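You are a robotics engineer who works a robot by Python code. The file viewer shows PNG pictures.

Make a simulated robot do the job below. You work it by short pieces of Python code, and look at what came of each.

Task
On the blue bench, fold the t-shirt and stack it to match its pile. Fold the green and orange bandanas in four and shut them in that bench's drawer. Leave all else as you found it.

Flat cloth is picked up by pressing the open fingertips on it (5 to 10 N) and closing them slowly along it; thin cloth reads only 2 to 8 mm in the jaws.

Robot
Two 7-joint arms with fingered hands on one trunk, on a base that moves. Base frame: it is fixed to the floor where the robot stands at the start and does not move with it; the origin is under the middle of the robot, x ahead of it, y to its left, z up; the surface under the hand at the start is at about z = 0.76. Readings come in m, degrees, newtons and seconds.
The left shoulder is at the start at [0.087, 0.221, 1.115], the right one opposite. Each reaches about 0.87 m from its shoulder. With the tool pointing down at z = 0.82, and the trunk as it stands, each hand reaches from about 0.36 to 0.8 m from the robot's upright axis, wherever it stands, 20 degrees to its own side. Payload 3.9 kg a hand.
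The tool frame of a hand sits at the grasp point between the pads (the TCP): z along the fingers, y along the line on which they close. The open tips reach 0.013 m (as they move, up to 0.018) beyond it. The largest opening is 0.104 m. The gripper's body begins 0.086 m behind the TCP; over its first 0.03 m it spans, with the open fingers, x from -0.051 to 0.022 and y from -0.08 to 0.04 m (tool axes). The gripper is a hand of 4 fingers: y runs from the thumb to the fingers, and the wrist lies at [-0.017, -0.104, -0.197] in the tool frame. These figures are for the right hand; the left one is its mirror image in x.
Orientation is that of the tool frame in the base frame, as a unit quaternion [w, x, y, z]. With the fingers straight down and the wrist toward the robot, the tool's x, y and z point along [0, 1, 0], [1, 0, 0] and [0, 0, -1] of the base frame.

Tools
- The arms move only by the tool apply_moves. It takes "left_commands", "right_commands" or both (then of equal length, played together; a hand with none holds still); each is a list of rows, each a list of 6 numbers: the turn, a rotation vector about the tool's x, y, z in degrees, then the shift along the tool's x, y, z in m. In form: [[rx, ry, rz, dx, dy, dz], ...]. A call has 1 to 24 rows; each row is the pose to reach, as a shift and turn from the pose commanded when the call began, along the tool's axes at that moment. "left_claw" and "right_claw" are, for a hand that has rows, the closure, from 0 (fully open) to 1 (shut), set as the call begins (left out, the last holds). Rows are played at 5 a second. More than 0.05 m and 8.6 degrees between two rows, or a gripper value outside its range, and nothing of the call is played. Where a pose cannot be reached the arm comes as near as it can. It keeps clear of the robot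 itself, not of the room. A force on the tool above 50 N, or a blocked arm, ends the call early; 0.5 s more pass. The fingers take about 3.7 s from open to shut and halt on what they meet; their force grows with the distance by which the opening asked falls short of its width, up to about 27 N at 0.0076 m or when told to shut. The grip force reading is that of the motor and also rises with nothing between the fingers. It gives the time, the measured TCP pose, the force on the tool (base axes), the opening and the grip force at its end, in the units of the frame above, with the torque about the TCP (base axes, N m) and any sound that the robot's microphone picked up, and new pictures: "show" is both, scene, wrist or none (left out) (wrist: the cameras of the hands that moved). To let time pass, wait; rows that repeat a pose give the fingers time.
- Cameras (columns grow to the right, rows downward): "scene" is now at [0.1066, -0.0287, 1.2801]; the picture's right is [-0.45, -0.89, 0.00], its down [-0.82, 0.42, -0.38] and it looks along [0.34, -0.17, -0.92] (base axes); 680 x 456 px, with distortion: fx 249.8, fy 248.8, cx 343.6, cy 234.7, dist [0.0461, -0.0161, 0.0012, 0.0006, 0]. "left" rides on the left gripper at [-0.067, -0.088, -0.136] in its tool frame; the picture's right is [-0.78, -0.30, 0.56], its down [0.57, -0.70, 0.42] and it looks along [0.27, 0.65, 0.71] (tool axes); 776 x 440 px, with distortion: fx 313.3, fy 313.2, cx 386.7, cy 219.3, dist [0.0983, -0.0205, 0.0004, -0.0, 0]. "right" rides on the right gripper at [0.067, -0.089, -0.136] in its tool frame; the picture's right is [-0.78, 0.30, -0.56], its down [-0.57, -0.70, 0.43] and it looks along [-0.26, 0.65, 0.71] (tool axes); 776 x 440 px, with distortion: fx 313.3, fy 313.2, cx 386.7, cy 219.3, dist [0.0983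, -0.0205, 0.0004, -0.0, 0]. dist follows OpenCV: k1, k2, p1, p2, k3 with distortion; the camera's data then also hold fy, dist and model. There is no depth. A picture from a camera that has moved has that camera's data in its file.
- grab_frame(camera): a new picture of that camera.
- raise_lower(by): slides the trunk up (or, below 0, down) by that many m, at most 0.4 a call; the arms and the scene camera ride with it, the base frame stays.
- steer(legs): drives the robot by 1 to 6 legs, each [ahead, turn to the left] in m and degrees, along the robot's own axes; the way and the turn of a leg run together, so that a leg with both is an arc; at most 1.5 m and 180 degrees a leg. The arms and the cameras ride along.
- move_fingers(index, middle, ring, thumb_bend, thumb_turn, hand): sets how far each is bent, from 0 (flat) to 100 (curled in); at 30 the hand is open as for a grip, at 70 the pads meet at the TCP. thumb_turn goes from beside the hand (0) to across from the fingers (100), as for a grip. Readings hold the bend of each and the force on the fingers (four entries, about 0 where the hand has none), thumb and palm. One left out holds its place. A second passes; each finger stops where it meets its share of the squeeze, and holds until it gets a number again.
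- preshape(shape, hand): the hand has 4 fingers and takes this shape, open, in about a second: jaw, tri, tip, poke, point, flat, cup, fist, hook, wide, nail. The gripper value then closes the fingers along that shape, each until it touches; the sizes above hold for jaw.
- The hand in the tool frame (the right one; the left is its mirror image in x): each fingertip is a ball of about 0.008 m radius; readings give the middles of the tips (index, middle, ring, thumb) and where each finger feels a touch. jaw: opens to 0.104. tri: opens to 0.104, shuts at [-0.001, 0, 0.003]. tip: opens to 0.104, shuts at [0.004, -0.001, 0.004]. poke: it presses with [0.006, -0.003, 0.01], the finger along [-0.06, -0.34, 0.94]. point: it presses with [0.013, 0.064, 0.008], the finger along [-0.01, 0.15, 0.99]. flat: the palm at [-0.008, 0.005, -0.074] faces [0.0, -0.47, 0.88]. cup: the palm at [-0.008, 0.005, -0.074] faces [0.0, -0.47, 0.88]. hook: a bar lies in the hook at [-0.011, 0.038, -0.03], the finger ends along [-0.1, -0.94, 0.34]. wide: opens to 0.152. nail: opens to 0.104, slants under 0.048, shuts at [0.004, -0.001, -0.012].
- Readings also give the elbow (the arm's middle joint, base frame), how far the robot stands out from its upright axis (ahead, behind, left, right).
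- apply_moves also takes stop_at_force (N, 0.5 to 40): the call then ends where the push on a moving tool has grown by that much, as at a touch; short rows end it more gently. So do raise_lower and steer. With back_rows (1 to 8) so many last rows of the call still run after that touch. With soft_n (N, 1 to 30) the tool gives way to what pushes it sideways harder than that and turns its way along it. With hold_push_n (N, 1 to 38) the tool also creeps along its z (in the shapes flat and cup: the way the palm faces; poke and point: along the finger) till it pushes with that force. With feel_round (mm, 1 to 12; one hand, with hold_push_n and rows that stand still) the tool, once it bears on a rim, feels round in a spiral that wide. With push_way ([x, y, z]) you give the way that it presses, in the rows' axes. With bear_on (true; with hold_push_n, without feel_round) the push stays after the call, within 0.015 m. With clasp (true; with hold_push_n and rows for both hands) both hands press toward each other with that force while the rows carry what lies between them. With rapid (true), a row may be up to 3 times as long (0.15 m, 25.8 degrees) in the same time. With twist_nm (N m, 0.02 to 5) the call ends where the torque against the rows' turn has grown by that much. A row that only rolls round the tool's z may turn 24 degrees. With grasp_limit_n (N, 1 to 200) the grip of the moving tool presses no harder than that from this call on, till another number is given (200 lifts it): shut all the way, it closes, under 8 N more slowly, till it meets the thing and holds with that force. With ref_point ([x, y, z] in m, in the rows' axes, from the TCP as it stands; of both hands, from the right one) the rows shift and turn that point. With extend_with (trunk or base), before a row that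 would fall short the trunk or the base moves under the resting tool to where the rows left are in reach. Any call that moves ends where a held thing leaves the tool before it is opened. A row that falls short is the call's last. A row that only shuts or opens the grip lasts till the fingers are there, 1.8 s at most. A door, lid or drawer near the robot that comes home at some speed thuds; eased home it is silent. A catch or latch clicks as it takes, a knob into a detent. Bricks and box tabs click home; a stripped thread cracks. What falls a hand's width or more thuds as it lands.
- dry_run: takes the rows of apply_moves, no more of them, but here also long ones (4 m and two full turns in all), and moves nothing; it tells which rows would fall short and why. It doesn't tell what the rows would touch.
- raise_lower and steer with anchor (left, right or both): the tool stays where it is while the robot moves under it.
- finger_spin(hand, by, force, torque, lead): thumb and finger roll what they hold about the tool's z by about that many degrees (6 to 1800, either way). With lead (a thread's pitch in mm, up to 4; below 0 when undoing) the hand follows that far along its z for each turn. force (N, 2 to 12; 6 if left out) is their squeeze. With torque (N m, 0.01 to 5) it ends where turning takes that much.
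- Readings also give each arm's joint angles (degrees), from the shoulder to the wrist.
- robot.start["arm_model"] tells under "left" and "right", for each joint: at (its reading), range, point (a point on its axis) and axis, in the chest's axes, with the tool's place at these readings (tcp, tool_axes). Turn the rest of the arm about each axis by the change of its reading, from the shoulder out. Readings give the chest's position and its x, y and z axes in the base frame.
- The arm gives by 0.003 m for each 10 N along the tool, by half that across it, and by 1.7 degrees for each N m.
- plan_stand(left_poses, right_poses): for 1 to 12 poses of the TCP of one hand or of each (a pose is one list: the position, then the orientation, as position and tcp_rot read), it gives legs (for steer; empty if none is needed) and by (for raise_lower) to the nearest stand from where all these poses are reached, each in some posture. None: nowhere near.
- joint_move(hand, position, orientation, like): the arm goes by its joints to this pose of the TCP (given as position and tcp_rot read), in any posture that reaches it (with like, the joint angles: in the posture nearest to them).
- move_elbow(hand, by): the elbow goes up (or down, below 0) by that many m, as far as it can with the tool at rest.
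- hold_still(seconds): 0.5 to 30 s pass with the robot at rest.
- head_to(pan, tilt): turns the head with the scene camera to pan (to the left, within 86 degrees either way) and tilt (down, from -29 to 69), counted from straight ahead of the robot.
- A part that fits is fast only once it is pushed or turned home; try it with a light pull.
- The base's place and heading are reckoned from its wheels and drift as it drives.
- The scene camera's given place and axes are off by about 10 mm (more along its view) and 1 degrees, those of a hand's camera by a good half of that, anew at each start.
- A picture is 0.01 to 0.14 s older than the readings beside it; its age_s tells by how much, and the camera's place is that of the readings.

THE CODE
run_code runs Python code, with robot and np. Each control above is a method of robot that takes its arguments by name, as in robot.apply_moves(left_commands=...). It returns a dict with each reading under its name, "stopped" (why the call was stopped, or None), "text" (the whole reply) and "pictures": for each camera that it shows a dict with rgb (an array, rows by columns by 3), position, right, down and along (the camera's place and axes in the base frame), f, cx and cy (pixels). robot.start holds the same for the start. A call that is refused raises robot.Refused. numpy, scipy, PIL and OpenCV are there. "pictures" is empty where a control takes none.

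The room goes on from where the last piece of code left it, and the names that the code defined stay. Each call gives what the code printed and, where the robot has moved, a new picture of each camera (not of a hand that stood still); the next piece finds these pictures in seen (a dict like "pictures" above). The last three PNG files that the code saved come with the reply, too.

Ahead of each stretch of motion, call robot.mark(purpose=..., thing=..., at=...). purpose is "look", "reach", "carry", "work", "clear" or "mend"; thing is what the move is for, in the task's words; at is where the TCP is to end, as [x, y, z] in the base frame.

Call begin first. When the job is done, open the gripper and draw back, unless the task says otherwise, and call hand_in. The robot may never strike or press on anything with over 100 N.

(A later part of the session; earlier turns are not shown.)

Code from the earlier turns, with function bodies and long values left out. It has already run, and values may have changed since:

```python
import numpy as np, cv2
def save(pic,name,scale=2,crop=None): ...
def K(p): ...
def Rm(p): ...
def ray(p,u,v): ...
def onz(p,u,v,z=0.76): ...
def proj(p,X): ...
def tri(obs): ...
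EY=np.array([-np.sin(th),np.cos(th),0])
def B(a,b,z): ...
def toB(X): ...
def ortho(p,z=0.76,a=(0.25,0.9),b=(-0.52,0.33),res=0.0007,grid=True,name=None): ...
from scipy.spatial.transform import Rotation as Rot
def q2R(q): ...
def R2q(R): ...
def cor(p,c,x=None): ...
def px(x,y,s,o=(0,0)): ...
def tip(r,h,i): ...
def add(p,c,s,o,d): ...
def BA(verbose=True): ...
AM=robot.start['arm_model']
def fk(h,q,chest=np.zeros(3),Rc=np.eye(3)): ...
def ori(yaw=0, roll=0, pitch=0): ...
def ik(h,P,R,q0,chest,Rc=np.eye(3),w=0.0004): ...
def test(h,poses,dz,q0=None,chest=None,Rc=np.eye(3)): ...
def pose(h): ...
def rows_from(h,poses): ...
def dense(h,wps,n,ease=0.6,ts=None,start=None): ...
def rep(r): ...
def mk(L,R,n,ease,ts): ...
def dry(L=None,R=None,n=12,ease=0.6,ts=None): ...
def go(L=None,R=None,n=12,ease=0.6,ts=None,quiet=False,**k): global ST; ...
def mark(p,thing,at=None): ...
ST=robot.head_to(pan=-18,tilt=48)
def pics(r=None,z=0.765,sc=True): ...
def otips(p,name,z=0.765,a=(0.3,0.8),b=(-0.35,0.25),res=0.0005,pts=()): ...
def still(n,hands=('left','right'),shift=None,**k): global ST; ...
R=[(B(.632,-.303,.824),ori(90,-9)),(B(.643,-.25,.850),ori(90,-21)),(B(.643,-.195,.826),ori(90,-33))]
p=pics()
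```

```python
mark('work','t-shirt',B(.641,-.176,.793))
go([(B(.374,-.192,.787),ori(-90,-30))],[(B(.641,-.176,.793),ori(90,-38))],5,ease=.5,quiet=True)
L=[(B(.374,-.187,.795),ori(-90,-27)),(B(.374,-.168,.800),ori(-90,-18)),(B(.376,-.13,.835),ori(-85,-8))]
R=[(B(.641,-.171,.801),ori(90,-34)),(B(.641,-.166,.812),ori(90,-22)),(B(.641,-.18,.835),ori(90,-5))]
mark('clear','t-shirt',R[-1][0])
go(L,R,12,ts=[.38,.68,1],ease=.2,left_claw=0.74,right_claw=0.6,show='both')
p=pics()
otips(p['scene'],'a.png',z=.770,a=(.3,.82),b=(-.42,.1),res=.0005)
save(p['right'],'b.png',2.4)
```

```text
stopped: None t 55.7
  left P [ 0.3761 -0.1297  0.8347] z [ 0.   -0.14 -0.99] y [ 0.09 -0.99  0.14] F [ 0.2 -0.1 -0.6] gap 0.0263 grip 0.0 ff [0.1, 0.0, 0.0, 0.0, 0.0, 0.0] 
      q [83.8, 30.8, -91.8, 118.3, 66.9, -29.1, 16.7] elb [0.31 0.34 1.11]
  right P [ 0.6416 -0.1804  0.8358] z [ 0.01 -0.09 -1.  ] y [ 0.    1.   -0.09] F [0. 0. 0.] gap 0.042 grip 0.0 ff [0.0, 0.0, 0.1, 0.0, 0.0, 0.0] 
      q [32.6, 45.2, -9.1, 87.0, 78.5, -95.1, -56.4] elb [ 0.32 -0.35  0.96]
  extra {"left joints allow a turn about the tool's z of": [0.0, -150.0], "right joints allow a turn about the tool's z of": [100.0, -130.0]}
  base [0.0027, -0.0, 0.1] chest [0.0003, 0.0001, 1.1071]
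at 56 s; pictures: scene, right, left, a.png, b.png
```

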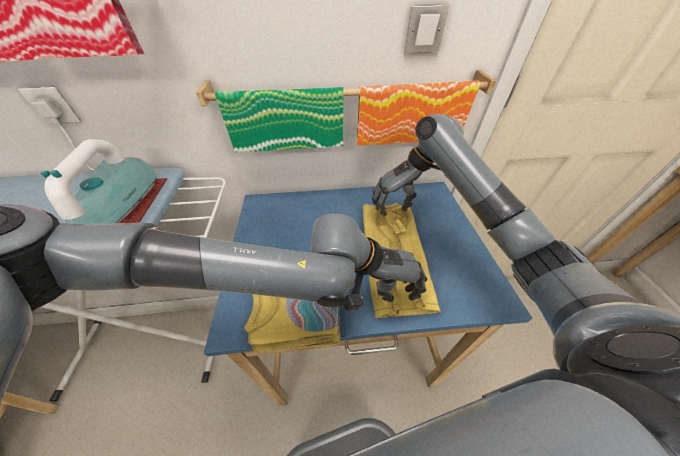

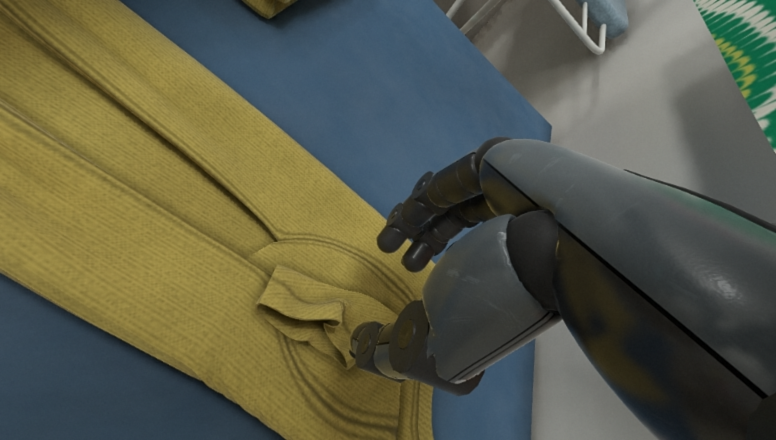

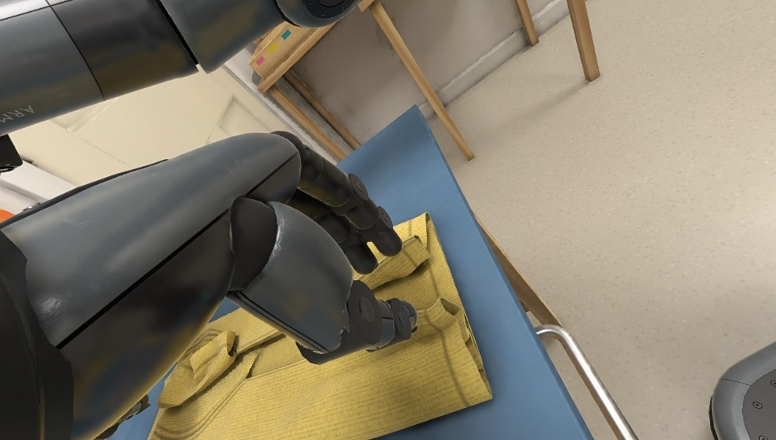

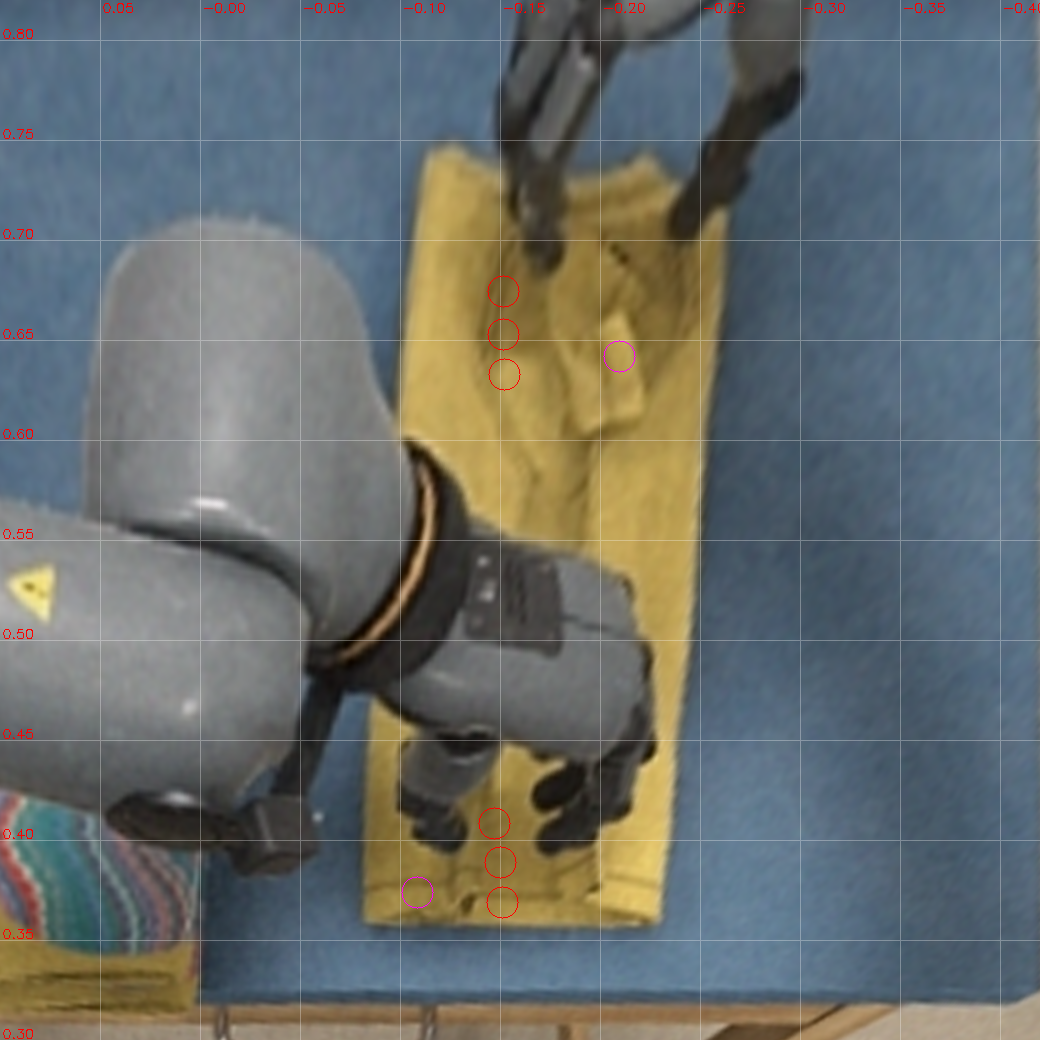

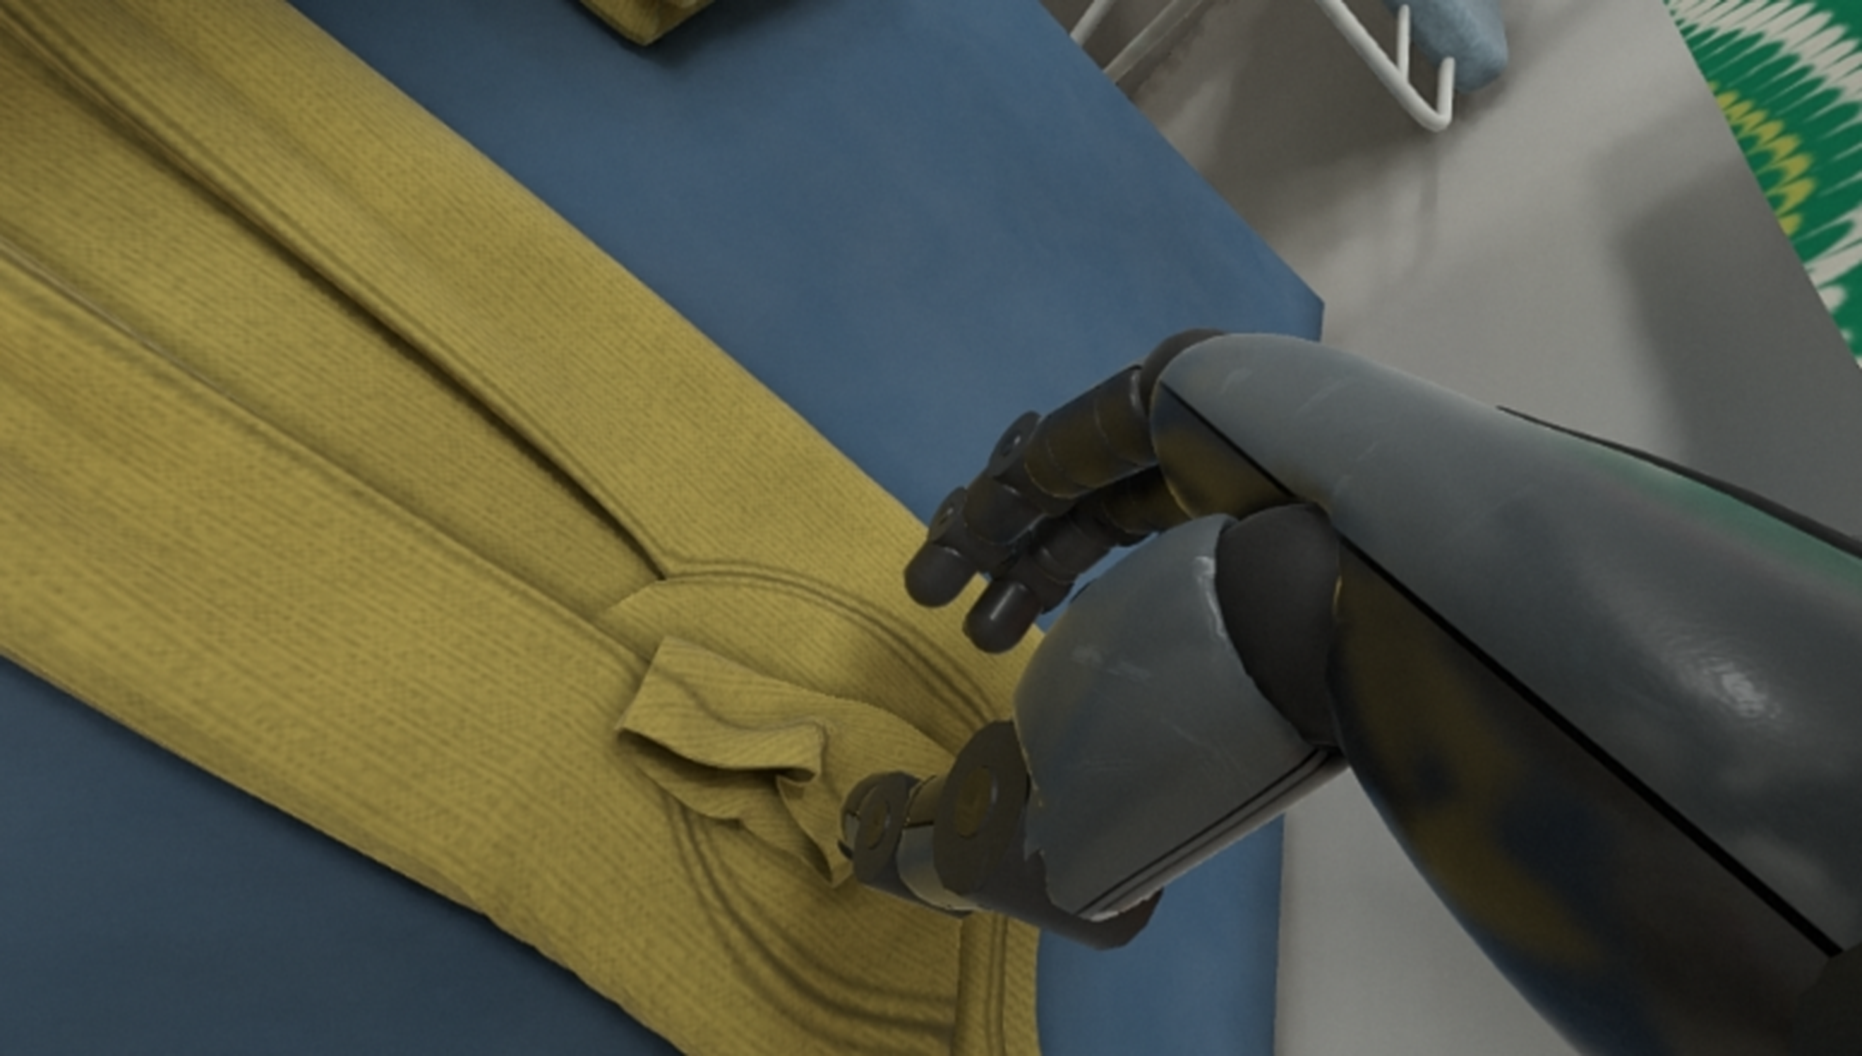

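```python
def unortho(pp,a,b,z): return tuple(proj(pp,B(a,b,z))[0])
for n,uv,ab in [('cuff corner',(620,728),(.611,-.222)),('crease near',(665,637),(.604,-.189)),('cuff mid',(818,772),(.662,-.211))]:
    X,e=tri([(p['right'],*px(*uv,2.4)),(p['scene'],*unortho(p['scene'],*ab,.77))]);print(n,toB(X),e)
otips(p['right'],'a.png',z=.78,a=(.45,.78),b=(-.33,-.05),res=.0003)
save(p['left'],'b.png',4,(130,190,520,440))
```

```text
cuff corner [ 0.5909 -0.2108  0.7938] [0.0014633837401538292, 0.001463383740153853]
crease near [ 0.5898 -0.1836  0.7854] [0.0006226366735177298, 0.00062263667351759]
cuff mid [ 0.6357 -0.1985  0.7985] [0.0018124755630186385, 0.001812475563018765]
at 56 s; pictures: a.png, b.png
```

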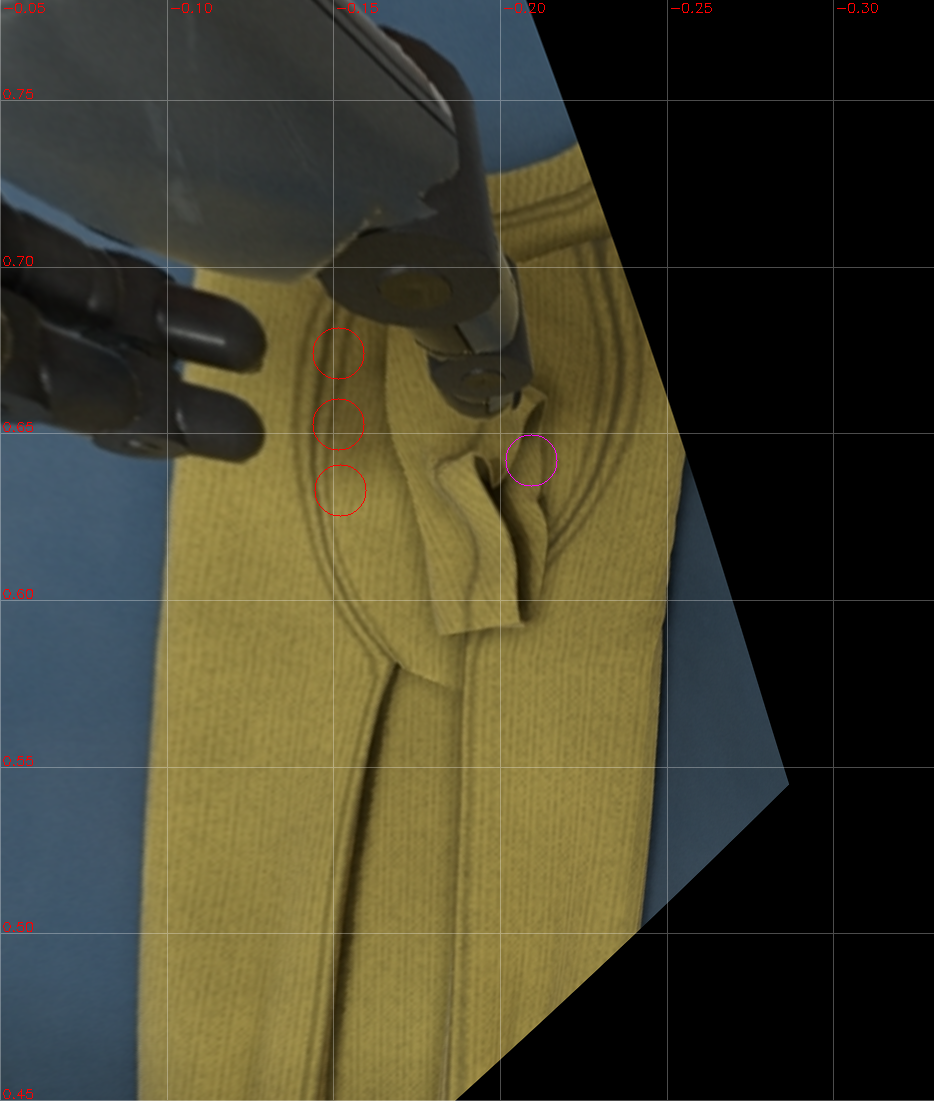

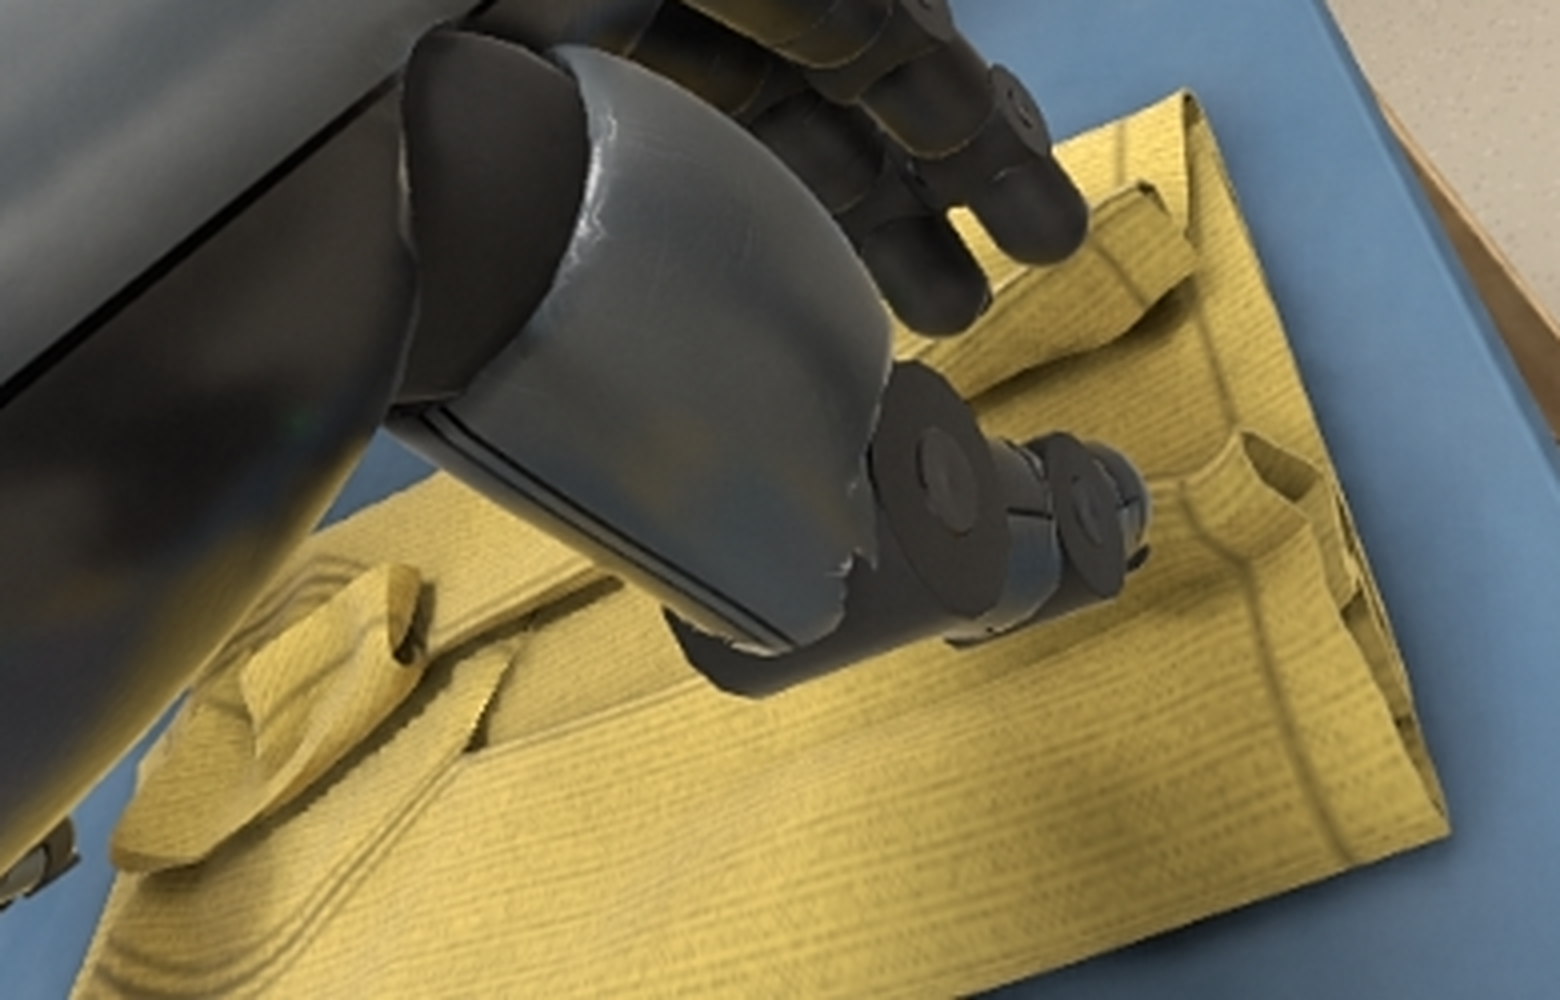

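```python
R=[(B(.630,-.245,.828),ori(90,-16)),(B(.626,-.258,.799),ori(90,-20)),(B(.626,-.215,.798),ori(90,-20)),(B(.626,-.165,.799),ori(90,-20)),(B(.60,-.15,.835),ori(85,-14))]
mark('mend','t-shirt',R[-1][0])
go(None,R,20,ease=0.1,ts=[.2,.36,.58,.82,1],show='both')
p=pics()
otips(p['scene'],'a.png',z=.772,a=(.3,.82),b=(-.42,.1),res=.0005)
save(p['right'],'b.png',2.2)
print(toB(onz(p['scene'],370,420,.25)),toB(onz(p['scene'],370,420,.35)))
```

```text
stopped: None t 60.1
  left P [ 0.3759 -0.13    0.8346] z [ 0.   -0.14 -0.99] y [ 0.08 -0.99  0.14] F [ 0.4 -0.2 -0.3] gap 0.0263 grip 0.0 ff [0.1, 0.0, 0.0, 0.0, 0.0, 0.1] 
      q [83.8, 30.8, -91.8, 118.3, 67.0, -29.1, 16.6] elb [0.31 0.34 1.1 ]
  right P [ 0.5994 -0.1497  0.8355] z [-0.   -0.24 -0.97] y [ 0.08  0.97 -0.24] F [ 0.   0.  -0.2] gap 0.042 grip 0.1 ff [0.0, 0.0, 0.0, 0.0, 0.1, 0.1] 
      q [28.6, 45.0, -13.6, 102.0, 69.9, -96.6, -40.7] elb [ 0.31 -0.35  0.94]
  extra {"right joints allow a turn about the tool's z of": [70.0, -150.0]}
  base [0.0027, -0.0, 0.1] chest [0.0, -0.0, 1.1071]
[ 0.2344 -0.0844  0.25  ] [ 0.2242 -0.0754  0.35  ]
at 60 s; pictures: scene, right, a.png, b.png
```

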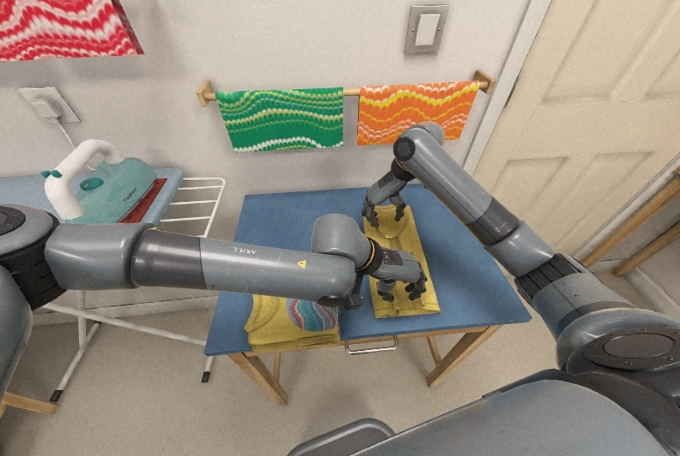

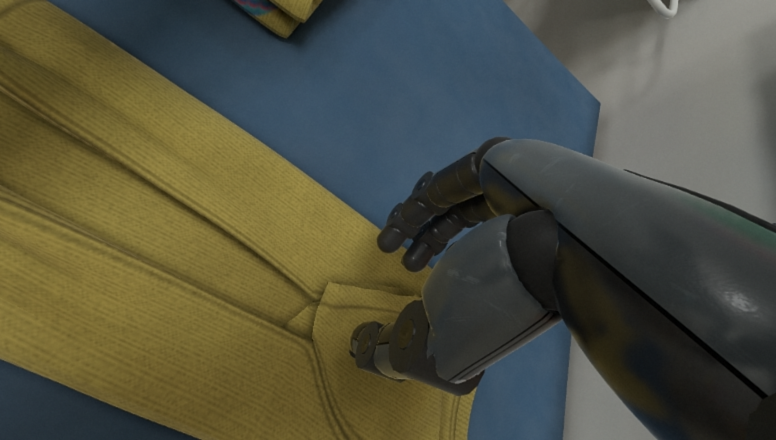

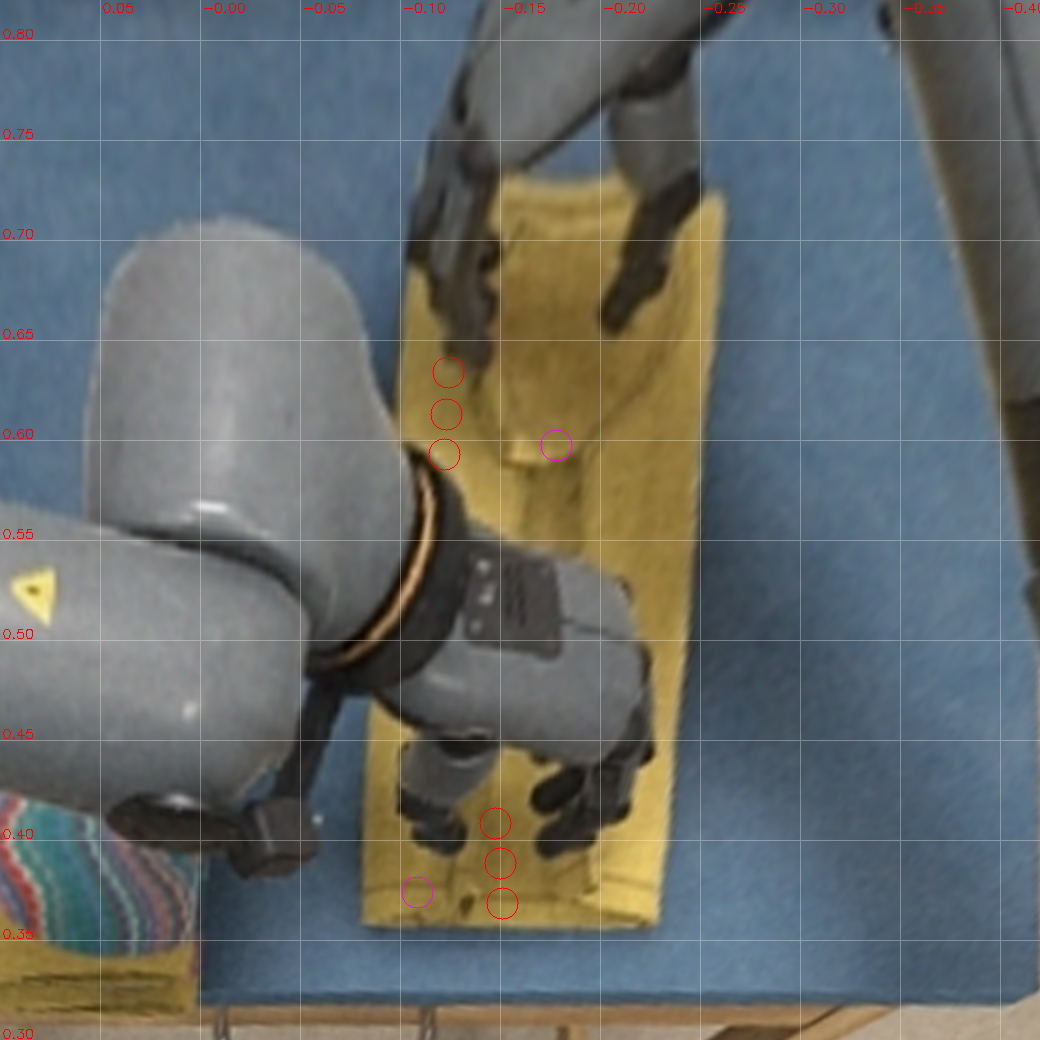

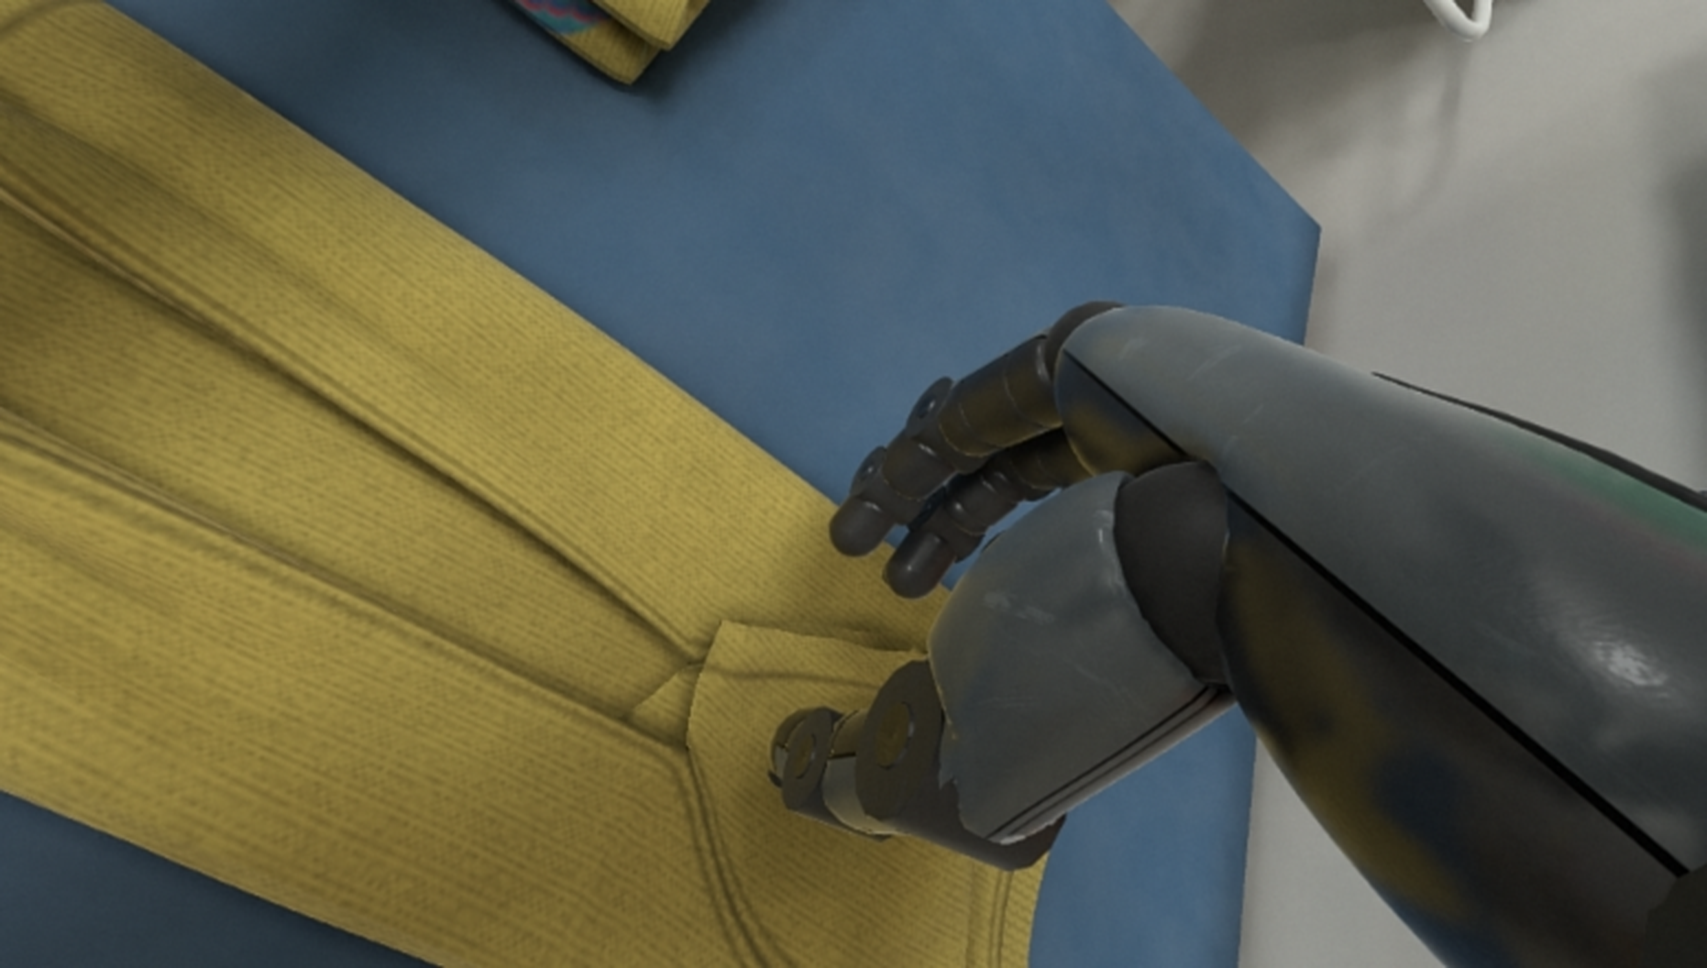

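```python
def stand(adv,turn,dz):
    x0,y0,h0=ST['robot x, y, heading'];h0=np.radians(h0);t=np.radians(turn)
    x=x0+adv*np.cos(h0+t/2);y=y0+adv*np.sin(h0+t/2)
    return np.array([x-0.0027,y,ST['chest position'][2]+dz]),Rot.from_euler('z',h0+t).as_matrix()
def margin(h,poses,c,Rc,q0):
    q=np.array(q0);out=[];lo,hi=np.array(AM[h]['range']).T
    for P,R in poses:
        q,e,a,pts=ik(h,P,R,q,c,Rc);out.append('%s%3.0f/%4.0f'%('!' if e>.002 else ' ',q[3],q[5]))
    return ' '.join(out)
Lp=[(B(.375,-.108,.775),ori(-30)),(B(.54,-.12,.85),ori(-30,0,10)),(B(.715,-.135,.80),ori(-30,0,10)),(B(.715,-.135,.80),ori(-30,0,20)),(B(.56,-.17,.78),ori(-5)),(B(.405,.2,1.0),ori(-90,10)),(B(.405,0,.82),ori(-90,45))]
Rp=[(B(.367,-.205,.775),ori(20)),(B(.54,-.22,.85),ori(20,0,10)),(B(.707,-.233,.80),ori(20,0,10)),(B(.707,-.233,.80),ori(20,0,20))]
for adv in (.04,.07):
  for turn in (-12,-22):
    for dz in (0.03,.1):
        c,Rc=stand(adv,turn,dz)
        print(adv,turn,dz,'L',margin('left',Lp,c,Rc,ST['left_joint angles']),' R',margin('right',Rp,c,Rc,ST['right_joint angles']))
```

```text
0.04 -12 0.03 L  124/ -85  105/ -74   45/ -51 ! 21/ -55   88/ -74  142/ -71  118/ -76  R !144/ -82  122/-105   80/ -77   71/ -75
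0.04 -12 0.1 L  113/ -75   99/ -69 ! 21/ -40 ! 21/ -46   78/ -68  144/ -47  112/ -45  R  136/ -40  122/ -59   75/ -53   63/ -60
0.04 -22 0.03 L  130/ -87  115/ -75   68/ -55   53/ -60   98/ -82  144/ -74 !143/ -45  R  144/ -72  119/ -80   70/ -63   55/ -66
0.04 -22 0.1 L  118/ -76  108/ -74   56/ -50   37/ -53   86/ -78 !144/ -60 !143/ -34  R  134/ -48  115/ -64   61/ -53   40/ -60
0.07 -12 0.03 L  125/ -88  110/ -76   59/ -53   40/ -58   92/ -80  144/ -65 !144/ -40  R !144/ -81  129/-104   88/ -82   80/ -80
0.07 -12 0.1 L  115/ -78  104/ -70   46/ -46 ! 21/ -49   82/ -73 !144/ -69  116/ -77  R  137/ -37  128/ -53   85/ -51   75/ -59
0.07 -22 0.03 L  133/ -89  121/ -73   77/ -57   66/ -61  102/ -85 !144/ -72 !144/ -45  R !144/ -81  123/ -96   78/ -73   69/ -70
0.07 -22 0.1 L  121/ -79  113/ -74   67/ -53   56/ -56   90/ -81 !144/ -63 !144/ -34  R  136/ -45  121/ -64   73/ -54   59/ -60
at 60 s; pictures: none, as the robot has not moved
```

```python
mark('reach','t-shirt',B(.375,-.108,.80))
ST=robot.raise_lower(by=0.06)
ST=robot.steer(legs=[[0.048,-15]])
rep(ST)
p=pics()
otips(p['scene'],'a.png',z=.765,a=(.28,.88),b=(-.46,.32),res=.0006)
```

```text
stopped: None t 63.0
  left P [ 0.3785 -0.218   0.8945] z [-0.03 -0.14 -0.99] y [-0.17 -0.98  0.14] F [ 0.1 -0.3 -0.2] gap 0.0263 grip 0.0 ff [0.0, 0.1, 0.1, 0.0, 0.0, 0.0] 
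      q [84.5, 31.0, -92.1, 118.4, 67.3, -28.7, 16.9] elb [0.44 0.25 1.17]
  right P [ 0.5892 -0.2942  0.8941] z [-0.07 -0.23 -0.97] y [ 0.33  0.91 -0.24] F [ 0.1  0.1 -0.2] gap 0.042 grip 0.1 ff [0.1, 0.1, 0.0, 0.0, 0.0, 0.0] 
      q [28.5, 45.1, -13.6, 102.1, 69.8, -96.5, -40.2] elb [ 0.26 -0.42  1.  ]
  base [0.0486, -0.0075, -14.7] chest [0.0475, -0.0069, 1.1654]
at 63 s; pictures: scene, right, left, a.png
```

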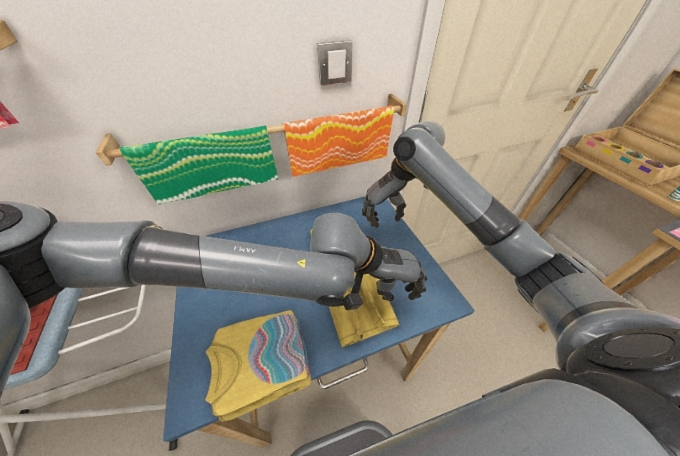

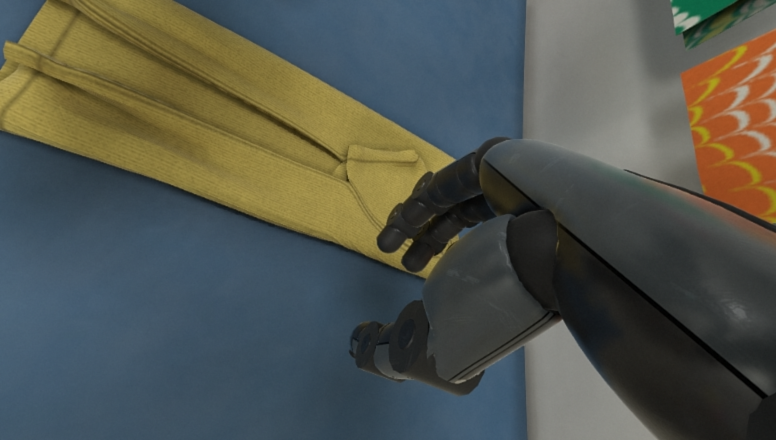

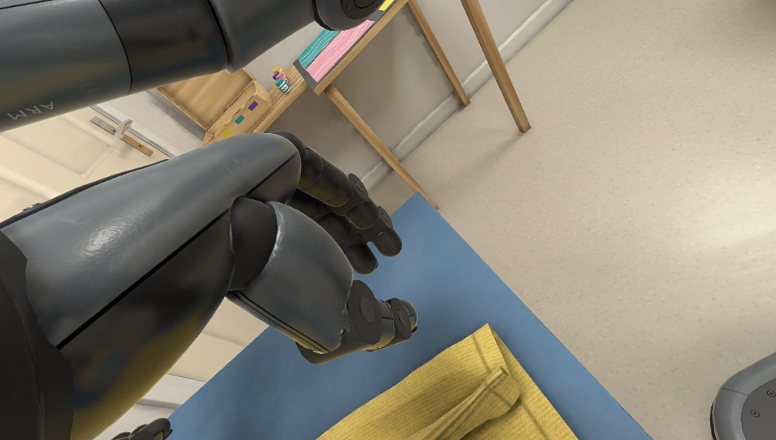

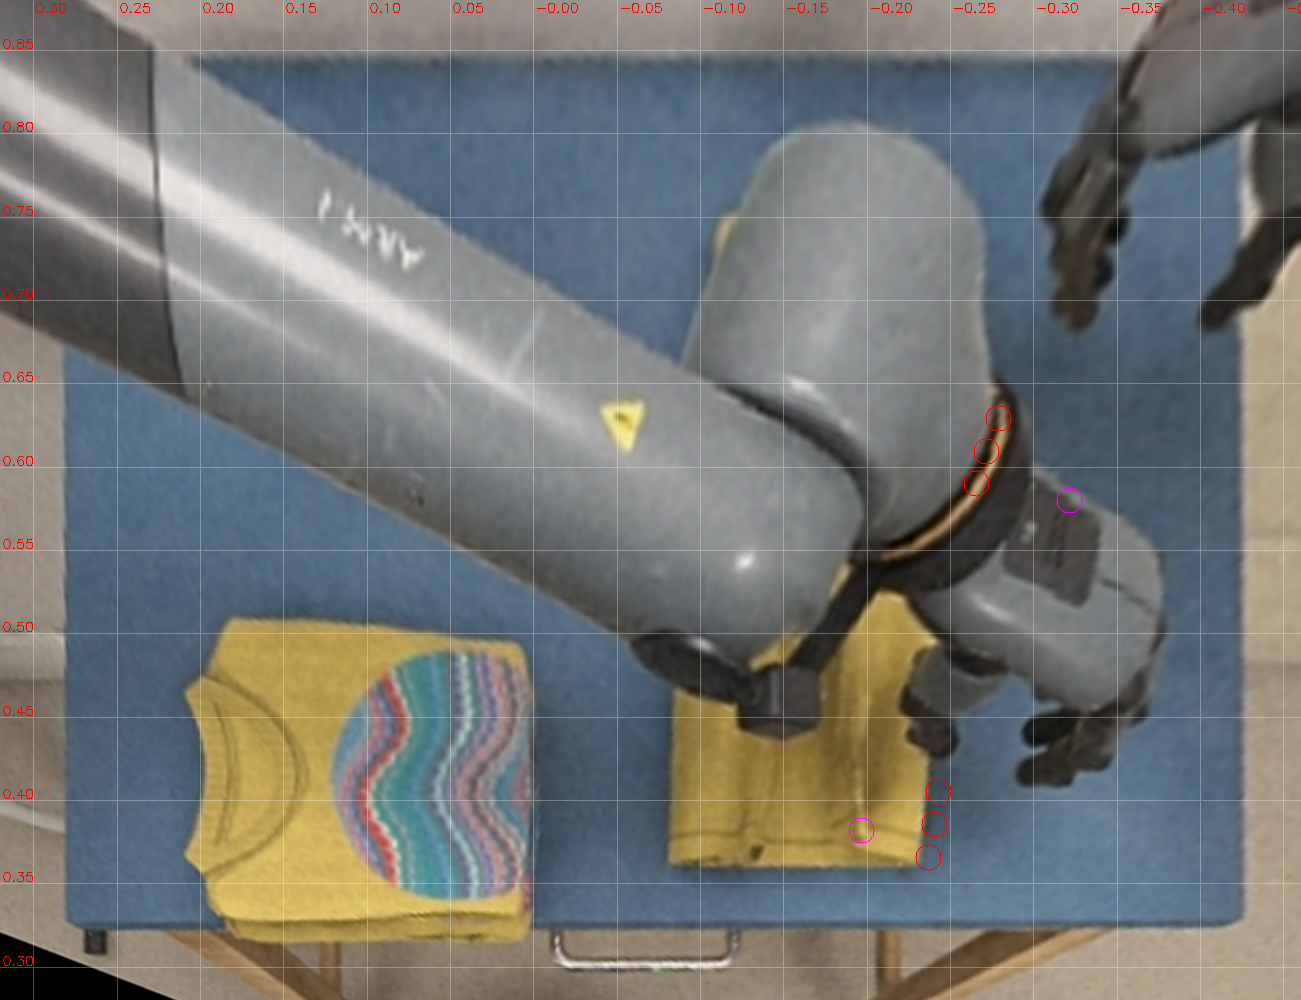

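```python
oL=lambda p=0: ori(-27,-5,p)
oR=lambda p=0: ori(22,5,p)
L=[(B(.385,-.125,.85),ori(-50,-6)),(B(.387,-.109,.80),oL())]
R=[(B(.44,-.25,.86),ori(38,2)),(B(.388,-.2105,.80),oR())]
dry(L,R,15,ts=[.65,1])
kw={}
for h,w,far in (('left',L,[(B(.387,-.109,.778),oL()),(B(.47,-.115,.85),oL(4)),(B(.552,-.122,.895),oL(8)),(B(.63,-.129,.86),oL(10)),(B(.705,-.135,.80),oL(12))]),('right',R,[(B(.388,-.2105,.778),oR()),(B(.47,-.216,.85),oR(4)),(B(.548,-.222,.895),oR(8)),(B(.625,-.229,.86),oR(10)),(B(.693,-.235,.80),oR(12))])):
    kw[h+'_commands']=rows_from(h,w+far)
print(robot.dry_run(**kw)['text'])
```

```text
every row is in reach
left fingertips at the last pose, as now bent (base frame): [[0.367, -0.205, 0.798], [0.379, -0.19, 0.796], [0.392, -0.174, 0.799], [0.339, -0.171, 0.796]]
right fingertips at the last pose, as now bent (base frame): [[0.363, -0.271, 0.798], [0.367, -0.29, 0.796], [0.371, -0.311, 0.798], [0.308, -0.29, 0.796]]
every row is in reach
left fingertips at the last pose, as now bent (base frame): [[0.672, -0.296, 0.795], [0.684, -0.28, 0.791], [0.697, -0.264, 0.792], [0.645, -0.262, 0.8]]
right fingertips at the last pose, as now bent (base frame): [[0.656, -0.357, 0.794], [0.659, -0.376, 0.79], [0.663, -0.397, 0.79], [0.601, -0.376, 0.802]]
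at 63 s; pictures: scene
```

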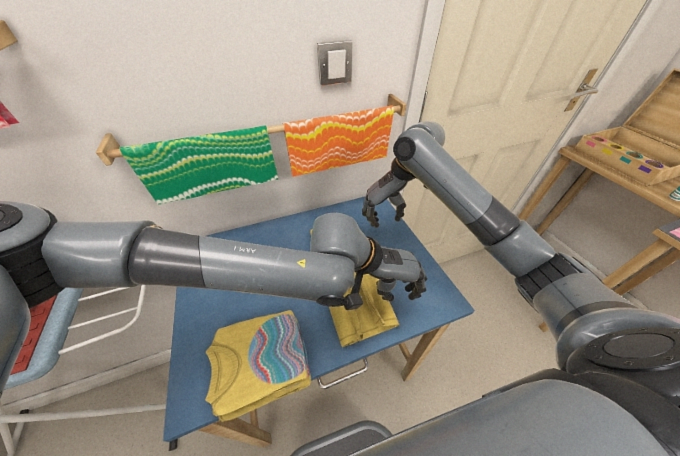

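```python
mark('reach','t-shirt',L[-1][0])
go(L,R,16,ts=[.62,1],left_claw=0.67,right_claw=0.67,show='both')
p=pics()
otips(p['left'],'a.png',z=.767,a=(.3,.55),b=(-.3,-.02),res=.0003)
otips(p['right'],'b.png',z=.767,a=(.3,.55),b=(-.3,-.02),res=.0003)
otips(p['scene'],'c.png',z=.77,a=(.28,.88),b=(-.46,.32),res=.0006)
```

```text
stopped: None t 68.6
  left P [ 0.3864 -0.1089  0.8002] z [ 0.   -0.09 -1.  ] y [ 0.89 -0.45  0.04] F [ 0.   0.3 -0.1] gap 0.0336 grip 0.0 ff [0.0, 0.0, 0.0, 0.0, 0.1, 0.1] 
      q [44.0, 32.3, -91.7, 126.7, 1.4, -79.5, 87.7] elb [0.35 0.32 0.99]
  right P [ 0.3878 -0.21    0.8007] z [ 0.    0.09 -1.  ] y [0.93 0.37 0.04] F [ 0.  -0.1 -0.2] gap 0.0353 grip 0.0 ff [0.0, 0.1, 0.1, 0.0, 0.0, 0.0] 
      q [60.7, 99.0, -120.7, 140.1, -24.2, -26.9, 104.3] elb [ 0.16 -0.51  1.21]
  extra {"left joints allow a turn about the tool's z of": [130.0, -50.0], "right joints allow a turn about the tool's z of": [20.0, -330.0]}
  base [0.0487, -0.0075, -14.8] chest [0.0471, -0.0061, 1.1649]
at 69 s; pictures: scene, right, left, a.png, b.png, c.png
```

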